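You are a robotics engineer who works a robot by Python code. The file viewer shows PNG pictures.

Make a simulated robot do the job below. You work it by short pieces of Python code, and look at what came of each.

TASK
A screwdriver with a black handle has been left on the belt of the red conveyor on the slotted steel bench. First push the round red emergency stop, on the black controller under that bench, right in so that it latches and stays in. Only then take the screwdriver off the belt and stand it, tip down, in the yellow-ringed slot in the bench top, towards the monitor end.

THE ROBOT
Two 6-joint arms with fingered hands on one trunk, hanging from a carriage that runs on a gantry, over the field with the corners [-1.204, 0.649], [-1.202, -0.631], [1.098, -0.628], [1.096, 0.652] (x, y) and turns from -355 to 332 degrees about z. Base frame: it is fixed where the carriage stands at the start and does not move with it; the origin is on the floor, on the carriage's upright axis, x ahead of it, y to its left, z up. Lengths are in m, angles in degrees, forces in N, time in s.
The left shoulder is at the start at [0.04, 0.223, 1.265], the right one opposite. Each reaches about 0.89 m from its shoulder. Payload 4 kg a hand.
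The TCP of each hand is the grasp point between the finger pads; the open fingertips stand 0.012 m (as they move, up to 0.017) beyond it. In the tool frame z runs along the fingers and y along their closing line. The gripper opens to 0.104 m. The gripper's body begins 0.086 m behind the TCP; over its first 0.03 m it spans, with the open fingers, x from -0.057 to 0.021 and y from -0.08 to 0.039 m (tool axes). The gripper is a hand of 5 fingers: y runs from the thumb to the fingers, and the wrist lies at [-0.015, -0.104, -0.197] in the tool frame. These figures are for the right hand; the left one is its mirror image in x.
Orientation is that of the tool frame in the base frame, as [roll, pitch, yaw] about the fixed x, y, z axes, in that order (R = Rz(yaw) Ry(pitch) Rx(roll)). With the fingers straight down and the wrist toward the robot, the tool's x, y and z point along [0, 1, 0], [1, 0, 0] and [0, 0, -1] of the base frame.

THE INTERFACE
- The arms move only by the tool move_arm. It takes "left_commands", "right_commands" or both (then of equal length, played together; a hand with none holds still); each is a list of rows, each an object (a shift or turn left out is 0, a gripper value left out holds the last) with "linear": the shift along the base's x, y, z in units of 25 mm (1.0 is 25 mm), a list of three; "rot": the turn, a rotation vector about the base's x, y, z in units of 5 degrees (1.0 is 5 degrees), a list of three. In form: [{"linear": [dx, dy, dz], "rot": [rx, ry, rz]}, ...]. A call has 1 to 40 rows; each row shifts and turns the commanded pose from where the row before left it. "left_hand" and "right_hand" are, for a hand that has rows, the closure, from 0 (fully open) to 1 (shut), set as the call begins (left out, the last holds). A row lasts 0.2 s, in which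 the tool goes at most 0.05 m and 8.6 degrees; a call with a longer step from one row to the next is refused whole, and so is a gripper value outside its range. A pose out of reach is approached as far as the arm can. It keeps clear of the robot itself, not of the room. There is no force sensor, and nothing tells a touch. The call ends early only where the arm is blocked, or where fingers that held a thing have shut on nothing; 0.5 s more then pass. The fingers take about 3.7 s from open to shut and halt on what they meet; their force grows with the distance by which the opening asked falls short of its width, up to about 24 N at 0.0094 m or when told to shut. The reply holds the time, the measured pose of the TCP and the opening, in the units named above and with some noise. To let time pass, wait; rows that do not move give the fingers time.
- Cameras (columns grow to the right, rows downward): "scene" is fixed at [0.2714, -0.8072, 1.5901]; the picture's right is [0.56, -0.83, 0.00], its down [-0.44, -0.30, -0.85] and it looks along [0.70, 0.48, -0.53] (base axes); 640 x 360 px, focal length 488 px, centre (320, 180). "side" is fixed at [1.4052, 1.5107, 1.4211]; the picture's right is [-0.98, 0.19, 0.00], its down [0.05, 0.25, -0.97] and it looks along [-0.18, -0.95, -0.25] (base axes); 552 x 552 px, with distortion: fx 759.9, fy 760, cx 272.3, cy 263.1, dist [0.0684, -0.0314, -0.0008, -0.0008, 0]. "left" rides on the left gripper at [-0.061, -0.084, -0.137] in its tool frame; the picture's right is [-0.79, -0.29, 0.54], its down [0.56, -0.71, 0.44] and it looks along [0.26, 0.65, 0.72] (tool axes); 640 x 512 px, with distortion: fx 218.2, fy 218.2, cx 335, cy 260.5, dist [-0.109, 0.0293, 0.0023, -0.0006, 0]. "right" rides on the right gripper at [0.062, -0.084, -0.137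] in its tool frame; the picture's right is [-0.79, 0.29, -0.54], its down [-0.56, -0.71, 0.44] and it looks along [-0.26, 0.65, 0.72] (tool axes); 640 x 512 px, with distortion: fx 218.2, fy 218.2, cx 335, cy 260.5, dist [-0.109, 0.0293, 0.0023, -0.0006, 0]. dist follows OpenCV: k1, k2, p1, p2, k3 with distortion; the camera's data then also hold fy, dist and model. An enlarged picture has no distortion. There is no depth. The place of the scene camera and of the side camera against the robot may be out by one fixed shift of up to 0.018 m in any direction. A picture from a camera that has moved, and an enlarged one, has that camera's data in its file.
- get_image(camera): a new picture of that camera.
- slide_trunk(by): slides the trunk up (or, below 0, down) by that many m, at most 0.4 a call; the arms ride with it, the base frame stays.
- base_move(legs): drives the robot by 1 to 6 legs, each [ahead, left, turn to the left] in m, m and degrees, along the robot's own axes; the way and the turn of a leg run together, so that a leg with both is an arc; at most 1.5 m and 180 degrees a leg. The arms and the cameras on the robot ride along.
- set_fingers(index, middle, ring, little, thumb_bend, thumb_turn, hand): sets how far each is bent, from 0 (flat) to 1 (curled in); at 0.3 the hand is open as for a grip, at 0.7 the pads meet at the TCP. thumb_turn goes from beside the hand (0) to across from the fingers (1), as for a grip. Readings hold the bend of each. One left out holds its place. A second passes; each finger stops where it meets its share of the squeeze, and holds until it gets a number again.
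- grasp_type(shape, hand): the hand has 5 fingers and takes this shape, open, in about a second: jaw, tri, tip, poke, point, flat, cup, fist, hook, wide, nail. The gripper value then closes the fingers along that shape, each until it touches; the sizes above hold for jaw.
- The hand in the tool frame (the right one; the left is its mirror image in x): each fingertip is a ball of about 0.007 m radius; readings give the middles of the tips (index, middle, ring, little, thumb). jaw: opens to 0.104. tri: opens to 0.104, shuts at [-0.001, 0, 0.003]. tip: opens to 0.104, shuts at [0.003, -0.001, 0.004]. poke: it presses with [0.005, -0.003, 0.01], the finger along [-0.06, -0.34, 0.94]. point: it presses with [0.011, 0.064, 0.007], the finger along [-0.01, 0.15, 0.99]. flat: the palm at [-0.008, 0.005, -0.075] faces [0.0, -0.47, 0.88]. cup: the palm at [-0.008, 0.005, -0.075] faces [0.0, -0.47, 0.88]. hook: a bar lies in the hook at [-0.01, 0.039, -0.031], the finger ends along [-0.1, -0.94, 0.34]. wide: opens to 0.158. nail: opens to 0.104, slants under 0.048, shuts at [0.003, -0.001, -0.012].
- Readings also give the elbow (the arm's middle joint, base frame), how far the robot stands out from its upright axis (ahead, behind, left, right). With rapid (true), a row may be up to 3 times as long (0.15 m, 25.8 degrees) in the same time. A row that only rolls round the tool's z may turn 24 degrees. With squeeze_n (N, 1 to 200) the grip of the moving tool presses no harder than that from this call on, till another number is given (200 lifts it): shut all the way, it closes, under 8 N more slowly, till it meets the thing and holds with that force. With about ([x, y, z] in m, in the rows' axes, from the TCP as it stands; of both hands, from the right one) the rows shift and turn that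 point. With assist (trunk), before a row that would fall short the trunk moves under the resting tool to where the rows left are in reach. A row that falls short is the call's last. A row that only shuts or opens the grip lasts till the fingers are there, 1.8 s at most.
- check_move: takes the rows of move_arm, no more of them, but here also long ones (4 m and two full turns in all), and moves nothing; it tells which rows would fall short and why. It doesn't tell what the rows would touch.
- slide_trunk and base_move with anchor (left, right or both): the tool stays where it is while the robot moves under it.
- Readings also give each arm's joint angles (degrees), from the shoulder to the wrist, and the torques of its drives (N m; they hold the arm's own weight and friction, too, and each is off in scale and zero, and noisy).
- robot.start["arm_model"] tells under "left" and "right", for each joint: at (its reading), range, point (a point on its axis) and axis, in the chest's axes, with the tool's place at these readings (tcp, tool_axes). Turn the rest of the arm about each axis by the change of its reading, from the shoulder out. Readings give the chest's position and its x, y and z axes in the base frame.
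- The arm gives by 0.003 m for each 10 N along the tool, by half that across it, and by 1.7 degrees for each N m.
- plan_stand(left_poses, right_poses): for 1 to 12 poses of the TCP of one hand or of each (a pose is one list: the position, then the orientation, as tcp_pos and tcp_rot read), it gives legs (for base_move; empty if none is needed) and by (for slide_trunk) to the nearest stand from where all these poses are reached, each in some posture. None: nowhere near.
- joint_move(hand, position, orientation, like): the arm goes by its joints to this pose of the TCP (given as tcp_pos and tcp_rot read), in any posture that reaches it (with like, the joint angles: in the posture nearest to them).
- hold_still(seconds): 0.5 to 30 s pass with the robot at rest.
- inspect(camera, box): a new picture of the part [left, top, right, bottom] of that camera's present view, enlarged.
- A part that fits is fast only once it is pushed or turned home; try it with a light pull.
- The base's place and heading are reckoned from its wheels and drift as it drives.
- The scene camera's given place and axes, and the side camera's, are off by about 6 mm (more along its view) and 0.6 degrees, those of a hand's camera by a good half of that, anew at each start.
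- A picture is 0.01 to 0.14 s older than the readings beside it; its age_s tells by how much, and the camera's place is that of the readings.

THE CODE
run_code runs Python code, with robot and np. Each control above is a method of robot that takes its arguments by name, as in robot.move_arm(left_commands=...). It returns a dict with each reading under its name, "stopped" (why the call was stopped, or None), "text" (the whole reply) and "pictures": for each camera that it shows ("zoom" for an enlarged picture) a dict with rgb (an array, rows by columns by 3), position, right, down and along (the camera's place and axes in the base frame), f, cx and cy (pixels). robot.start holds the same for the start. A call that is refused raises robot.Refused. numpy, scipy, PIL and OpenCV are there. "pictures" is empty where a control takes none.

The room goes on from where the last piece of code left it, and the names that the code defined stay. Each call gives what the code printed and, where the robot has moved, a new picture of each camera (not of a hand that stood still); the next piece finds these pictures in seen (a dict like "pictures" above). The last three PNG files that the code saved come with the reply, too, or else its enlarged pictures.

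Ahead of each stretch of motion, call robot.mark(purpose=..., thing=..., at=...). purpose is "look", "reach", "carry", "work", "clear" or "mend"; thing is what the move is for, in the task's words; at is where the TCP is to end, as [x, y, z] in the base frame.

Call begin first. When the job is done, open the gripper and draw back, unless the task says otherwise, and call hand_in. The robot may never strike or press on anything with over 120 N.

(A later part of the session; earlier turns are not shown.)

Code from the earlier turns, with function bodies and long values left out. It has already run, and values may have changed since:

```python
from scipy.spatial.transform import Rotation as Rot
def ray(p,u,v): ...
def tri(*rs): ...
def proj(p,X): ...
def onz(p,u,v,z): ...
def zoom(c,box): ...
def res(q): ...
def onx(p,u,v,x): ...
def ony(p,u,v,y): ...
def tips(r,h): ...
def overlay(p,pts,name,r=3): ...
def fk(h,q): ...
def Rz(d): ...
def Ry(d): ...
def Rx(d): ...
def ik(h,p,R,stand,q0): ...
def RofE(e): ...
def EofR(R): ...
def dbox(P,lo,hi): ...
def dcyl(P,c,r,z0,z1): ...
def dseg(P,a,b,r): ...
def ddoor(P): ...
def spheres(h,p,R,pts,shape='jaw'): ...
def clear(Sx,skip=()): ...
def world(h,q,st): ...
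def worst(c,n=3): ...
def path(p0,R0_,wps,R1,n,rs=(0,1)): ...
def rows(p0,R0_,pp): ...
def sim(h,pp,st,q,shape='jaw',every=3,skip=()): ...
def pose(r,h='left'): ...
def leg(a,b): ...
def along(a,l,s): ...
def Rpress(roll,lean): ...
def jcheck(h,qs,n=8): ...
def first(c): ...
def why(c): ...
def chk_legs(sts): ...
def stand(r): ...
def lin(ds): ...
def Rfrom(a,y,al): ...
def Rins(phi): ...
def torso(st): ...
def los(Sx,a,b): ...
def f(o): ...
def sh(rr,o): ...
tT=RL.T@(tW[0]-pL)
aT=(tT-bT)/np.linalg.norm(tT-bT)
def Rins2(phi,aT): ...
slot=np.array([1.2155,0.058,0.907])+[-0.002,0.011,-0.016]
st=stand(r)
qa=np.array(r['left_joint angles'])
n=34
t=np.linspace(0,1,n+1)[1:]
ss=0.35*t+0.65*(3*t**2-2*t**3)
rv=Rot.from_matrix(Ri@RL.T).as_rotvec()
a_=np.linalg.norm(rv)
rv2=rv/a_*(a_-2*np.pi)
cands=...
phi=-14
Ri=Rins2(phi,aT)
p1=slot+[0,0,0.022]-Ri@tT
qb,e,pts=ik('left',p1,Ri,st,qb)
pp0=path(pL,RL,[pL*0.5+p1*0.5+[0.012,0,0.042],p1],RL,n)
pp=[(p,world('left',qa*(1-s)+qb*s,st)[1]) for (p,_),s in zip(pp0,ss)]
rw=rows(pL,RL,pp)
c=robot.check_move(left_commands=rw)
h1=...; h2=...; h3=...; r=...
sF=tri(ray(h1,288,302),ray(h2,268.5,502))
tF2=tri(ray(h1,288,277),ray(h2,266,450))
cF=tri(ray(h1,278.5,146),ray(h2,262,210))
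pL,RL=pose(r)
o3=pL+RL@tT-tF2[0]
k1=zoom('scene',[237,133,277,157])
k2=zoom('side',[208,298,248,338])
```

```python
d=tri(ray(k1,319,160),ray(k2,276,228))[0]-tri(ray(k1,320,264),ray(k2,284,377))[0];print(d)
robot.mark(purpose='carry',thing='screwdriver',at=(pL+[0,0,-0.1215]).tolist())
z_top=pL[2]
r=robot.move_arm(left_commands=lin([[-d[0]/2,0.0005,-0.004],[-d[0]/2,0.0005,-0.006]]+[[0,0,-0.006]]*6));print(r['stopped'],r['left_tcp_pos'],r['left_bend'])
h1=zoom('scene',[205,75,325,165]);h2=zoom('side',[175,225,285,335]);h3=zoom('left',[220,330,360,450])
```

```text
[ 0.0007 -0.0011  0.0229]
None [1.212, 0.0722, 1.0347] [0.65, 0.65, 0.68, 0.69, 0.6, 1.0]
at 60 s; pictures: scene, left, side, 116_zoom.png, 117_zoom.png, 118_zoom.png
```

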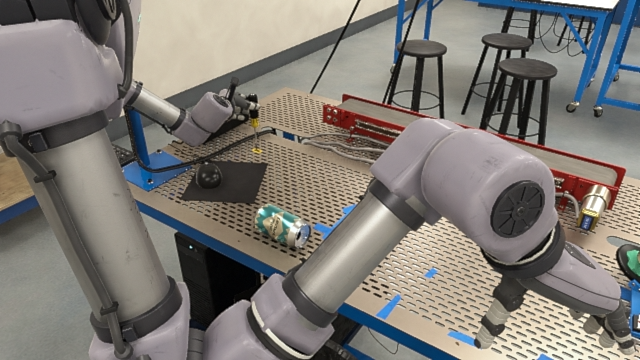

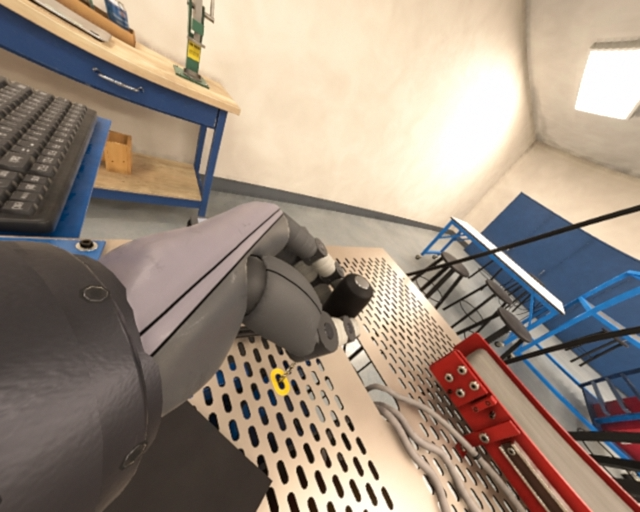

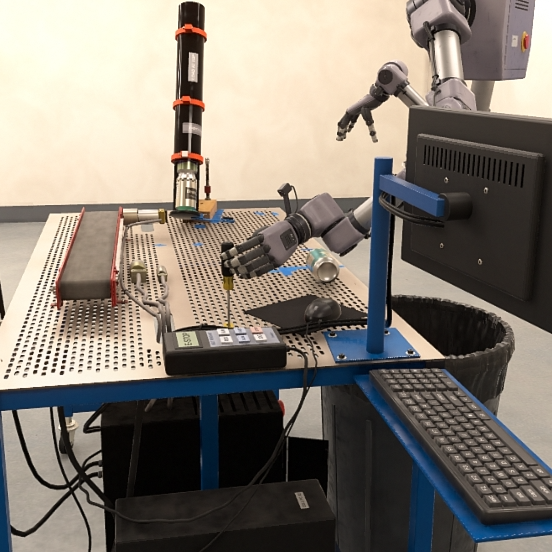

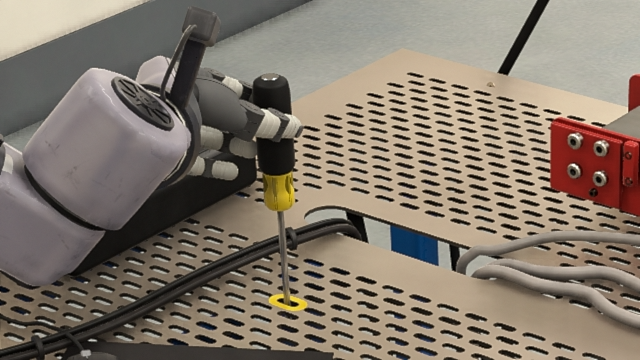

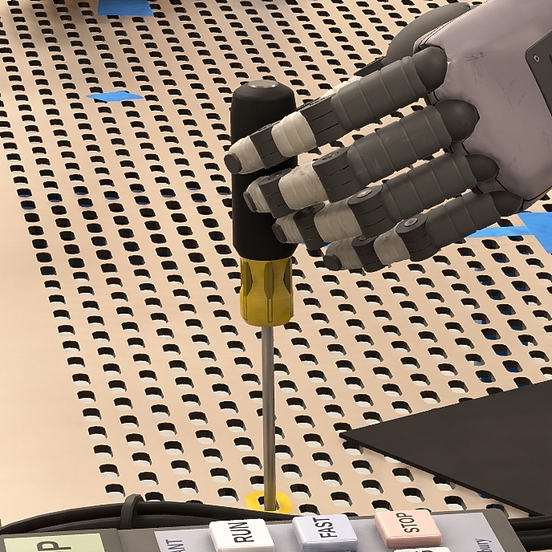

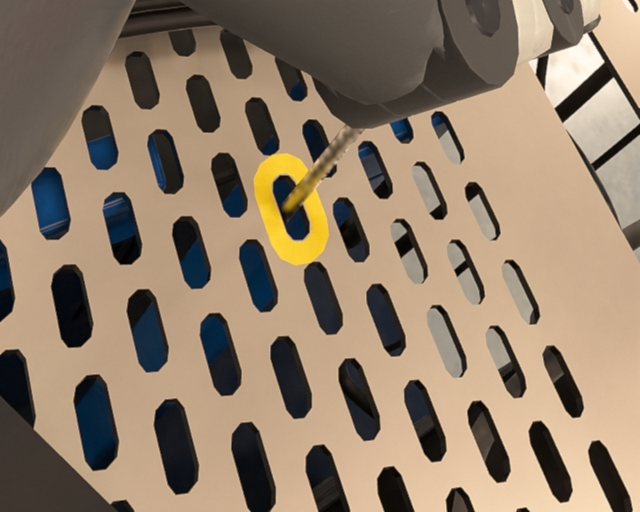

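```python
gap=ony(h2,267,321,0.057)[2]-ony(h2,268.5,502,0.057)[2];print(gap,0.0229+0.100-0.046)
print('little finger over collar end',ony(h2,370,272,0.08)[2]-ony(h2,267,321,0.057)[2])
w=np.array([6,9,10,10,10,9,7,5,4,3,2,1.5]);w=w/w.sum()*gap
rw=lin([[0.0003 if i<1 else 0,0,-x] for i,x in enumerate(w)])
print(robot.check_move(left_commands=rw)['text'][:30])
p,_=pose(r);robot.mark(purpose='carry',thing='screwdriver',at=(p+[0,0,-gap]).tolist())
r=robot.move_arm(left_commands=rw);print(r['stopped'],r['left_tcp_pos'],r['left_bend'],r['left_joint torques'])
h1=zoom('scene',[195,105,305,180]);h2=zoom('side',[200,255,340,365]);h3=zoom('left',[240,260,400,400])
```

```text
0.07645106353811648 0.07690000000000001
little finger over collar end 0.024736164460052446
every row is in reach
left fin
None [1.2133, 0.0716, 0.9571] [0.65, 0.65, 0.68, 0.69, 0.6, 1.0] [0.66, 11.27, -0.02, 3.53, -0.33, -0.62, 0.12]
at 63 s; pictures: scene, left, side, 122_zoom.png, 123_zoom.png, 124_zoom.png
```

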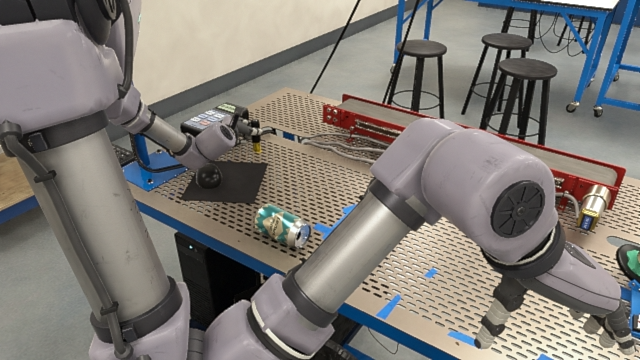

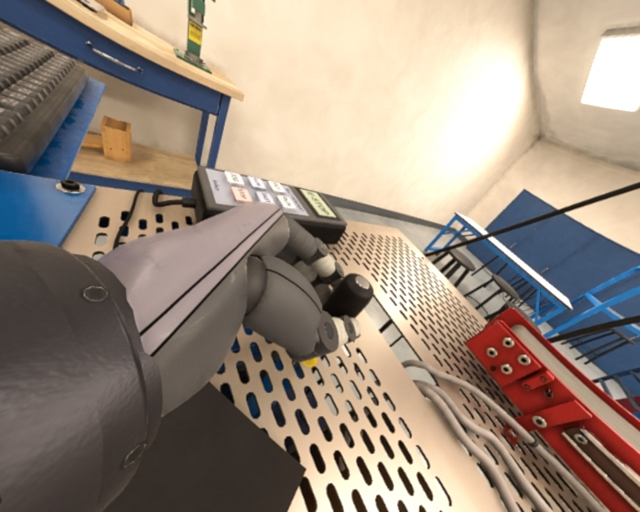

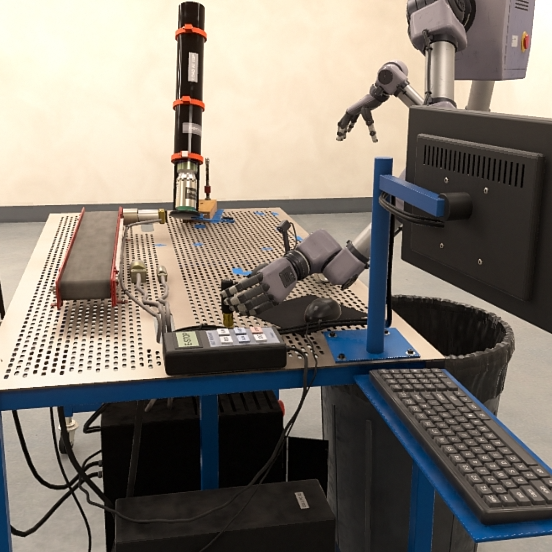

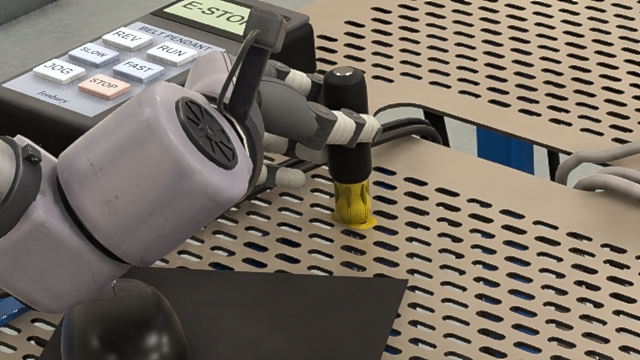

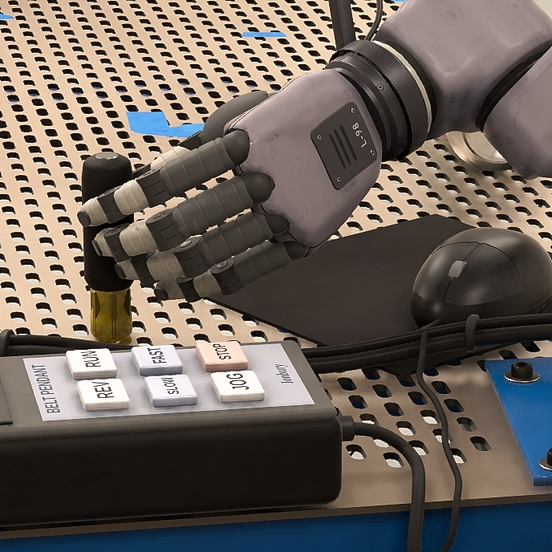

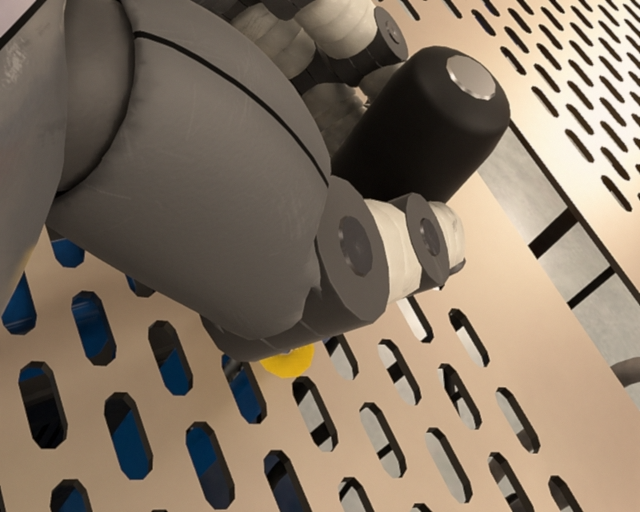

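```python
print('butt over bench',tri(ray(h1,344,72),ray(h2,106,158))[0]-sF[0])
p,R=pose(r);pend=p+[-0.09,-0.01,0.13]
robot.mark(purpose='clear',thing='screwdriver',at=pend.tolist())
r=robot.move_arm(left_commands=[{'linear':[0,0,0]}],left_hand=0.4);print(r['stopped'],r['left_gripper_width'],r['left_bend'])
h1=zoom('scene',[195,105,305,180]);h2=zoom('side',[200,255,340,365])
pp=path(p,R,[p+[-0.035,0.006,0.045],p+[-0.06,-0.02,0.12]],R,9)
sim('left',pp,stand(r),r['left_joint angles'],'jaw',1)
print(robot.check_move(left_commands=rows(p,R,pp))['text'])
```

```text
butt over bench [0.0025 0.0014 0.0961]
None 0.0618 [0.46, 0.46, 0.46, 0.47, 0.47, 0.99]
0 [1.2075 0.0732 0.9637] [ -25.   32.   60.  -67.  -46. -147.] 0.0 [('bench', 0.022), ('pendant', 0.032), ('mouse', 0.039)]
1 [1.1984 0.0756 0.9743] [ -29.   33.   65.  -64.  -48. -149.] 0.0 [('pendant', 0.03), ('bench', 0.033), ('mouse', 0.044)]
2 [1.1875 0.0775 0.9881] [ -32.   34.   70.  -61.  -51. -151.] 0.0 [('pendant', 0.03), ('bench', 0.047), ('mouse', 0.054)]
3 [1.177  0.0774 1.0043] [ -36.   36.   76.  -58.  -53. -152.] 0.0 [('pendant', 0.039), ('mouse', 0.062), ('bench', 0.063)]
4 [1.1687 0.0739 1.0221] [ -40.   37.   82.  -55.  -57. -154.] 0.0 [('pendant', 0.052), ('mouse', 0.074), ('bench', 0.081)]
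5 [1.1625 0.0679 1.0399] [ -43.   39.   88.  -52.  -60. -156.] 0.0 [('pendant', 0.068), ('mouse', 0.087), ('monitor', 0.087)]
6 [1.1581 0.0612 1.0561] [ -45.   40.   92.  -50.  -63. -158.] 0.0 [('monitor', 0.079), ('pendant', 0.084), ('mouse', 0.101)]
7 [1.1551 0.0553 1.0691] [ -47.   41.   96.  -48.  -65. -159.] 0.0 [('monitor', 0.074), ('pendant', 0.098), ('mouse', 0.113)]
8 [1.1533 0.0516 1.0771] [ -48.   42.   98.  -47.  -67. -160.] 0.0 [('monitor', 0.07), ('pendant', 0.107), ('pole', 0.113)]
every row is in reach
left fingertips at the last pose, as now bent (base frame): [[1.169, 0.085, 1.085], [1.162, 0.089, 1.068], [1.15, 0.092, 1.053], [1.131, 0.097, 1.038], [1.146, 0.013, 1.076]]
at 65 s; pictures: scene, left, side, 127_zoom.png, 128_zoom.png
```

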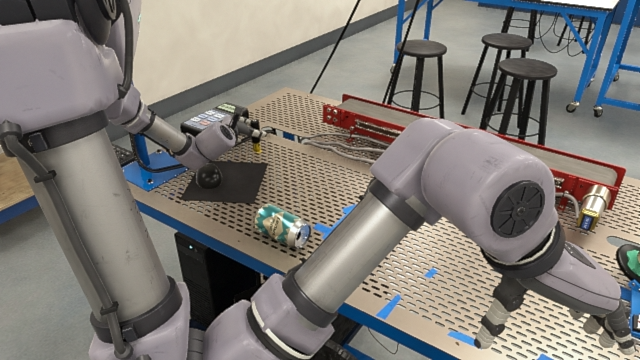

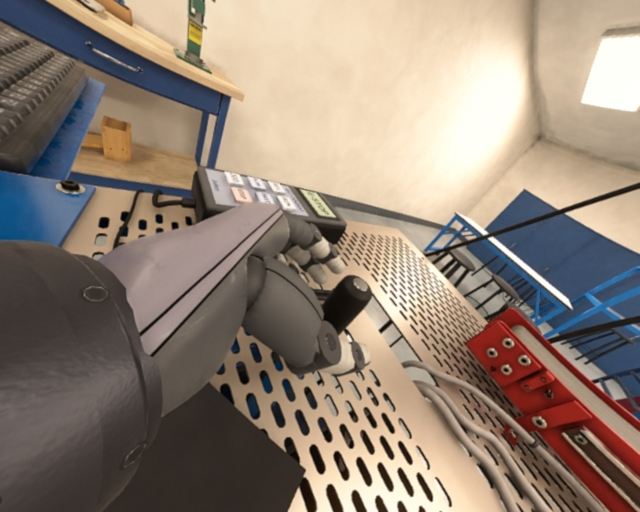

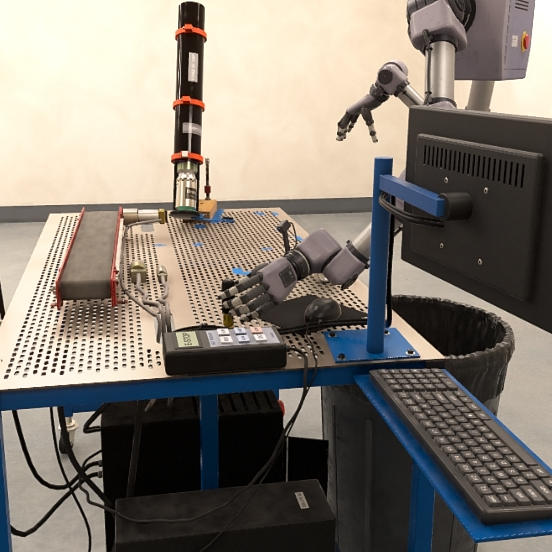

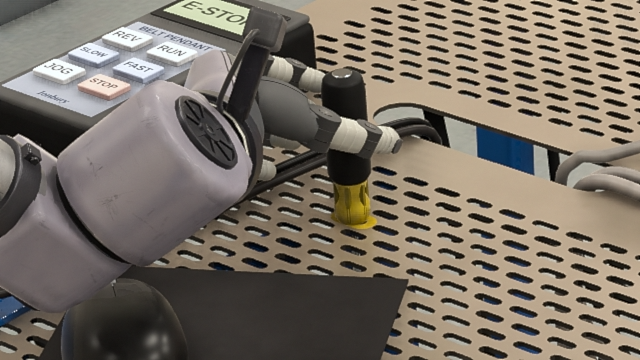

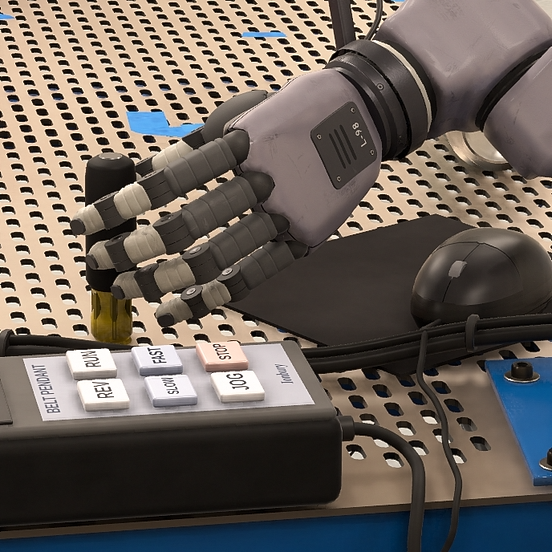

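```python
pend=p+[-0.08,-0.045,0.14]
pp=path(p,R,[p+[-0.035,0.005,0.045],pend],R,10)
sim('left',pp,stand(r),r['left_joint angles'],'jaw',3)
rw=rows(p,R,pp);c=robot.check_move(left_commands=rw);print(c['text'][:30])
if first(c) is None:
    robot.mark(purpose='clear',thing='screwdriver',at=pend.tolist())
    r=robot.move_arm(left_commands=rw,left_hand=0.0);print(r['stopped'],r['left_tcp_pos'],r['left_gripper_width'])
h1=zoom('scene',[195,100,305,175]);h2=zoom('side',[165,255,275,365]);y2=zoom('side',[250,370,350,470])
```

```text
0 [1.2073 0.0732 0.9643] [ -25.   32.   61.  -66.  -46. -147.] 0.0 [('bench', 0.023), ('pendant', 0.032), ('mouse', 0.039)]
3 [1.1747 0.0758 1.0075] [ -37.   36.   77.  -57.  -54. -153.] 0.0 [('pendant', 0.042), ('mouse', 0.063), ('bench', 0.066)]
6 [1.147  0.0513 1.062 ] [ -46.   39.   95.  -50.  -65. -159.] 0.0 [('monitor', 0.079), ('pendant', 0.096), ('mouse', 0.104)]
9 [1.1333 0.0266 1.0971] [ -49.   40.  106.  -48.  -71. -165.] 0.0 [('monitor', 0.071), ('pole', 0.132), ('mouse', 0.134)]
every row is in reach
left fin
None [1.1331, 0.0276, 1.0974] 0.0981
at 68 s; pictures: scene, left, side, 133_zoom.png, 134_zoom.png, 135_zoom.png
```

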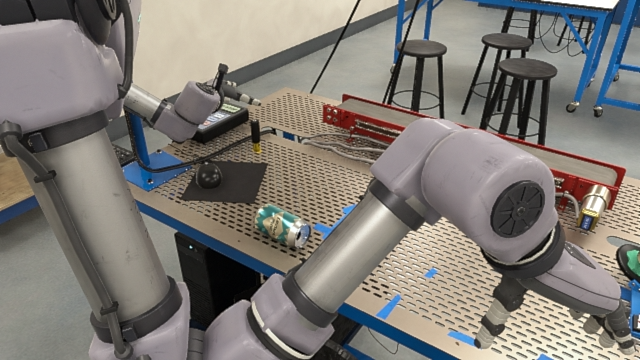

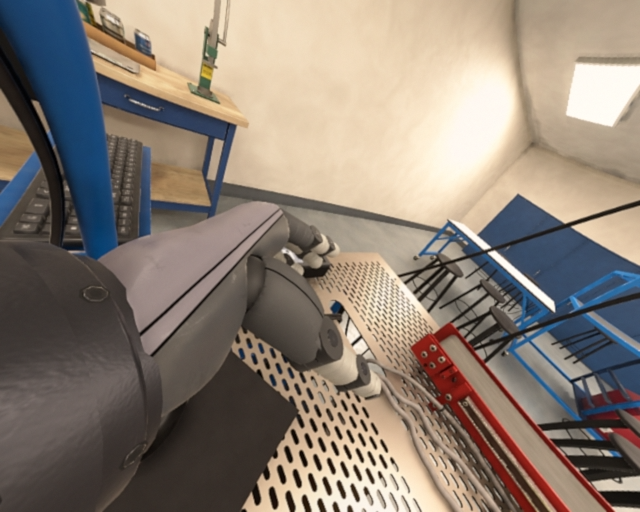

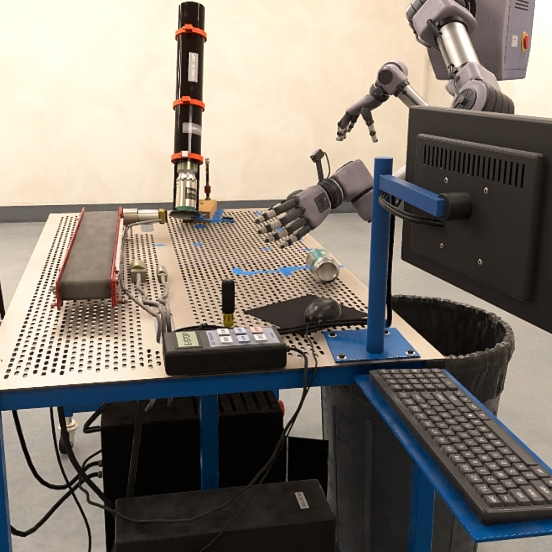

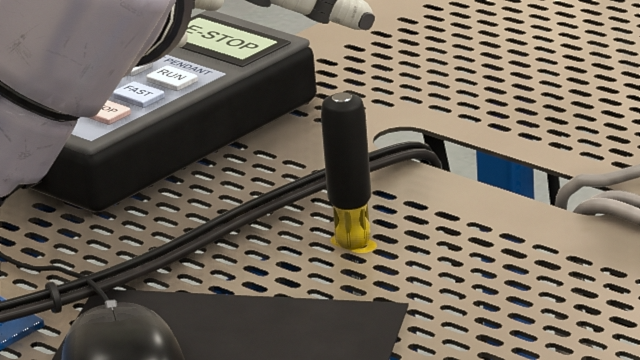

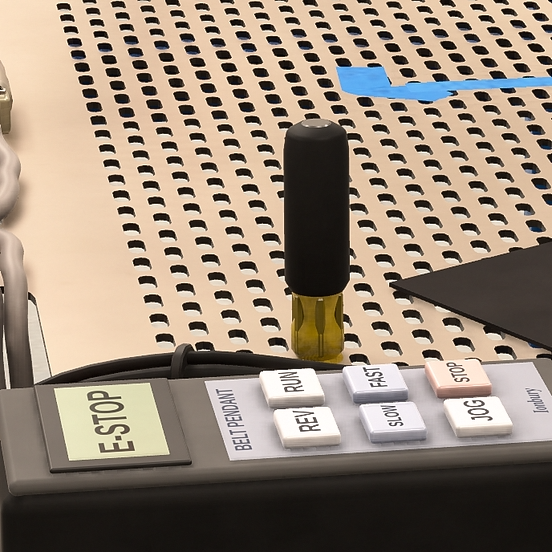

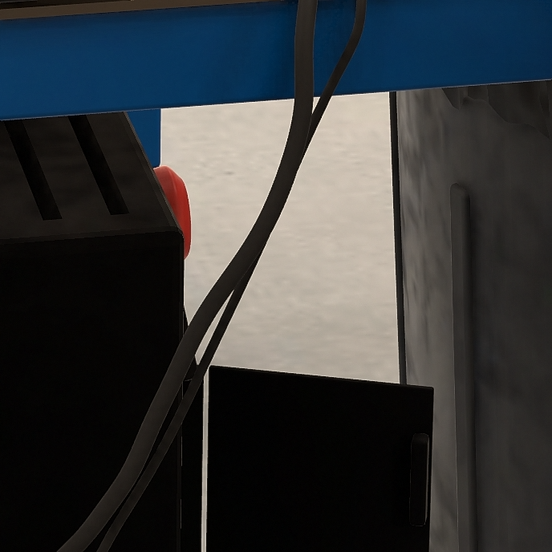

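Request:
hand_in()

```text
Handed in.
```

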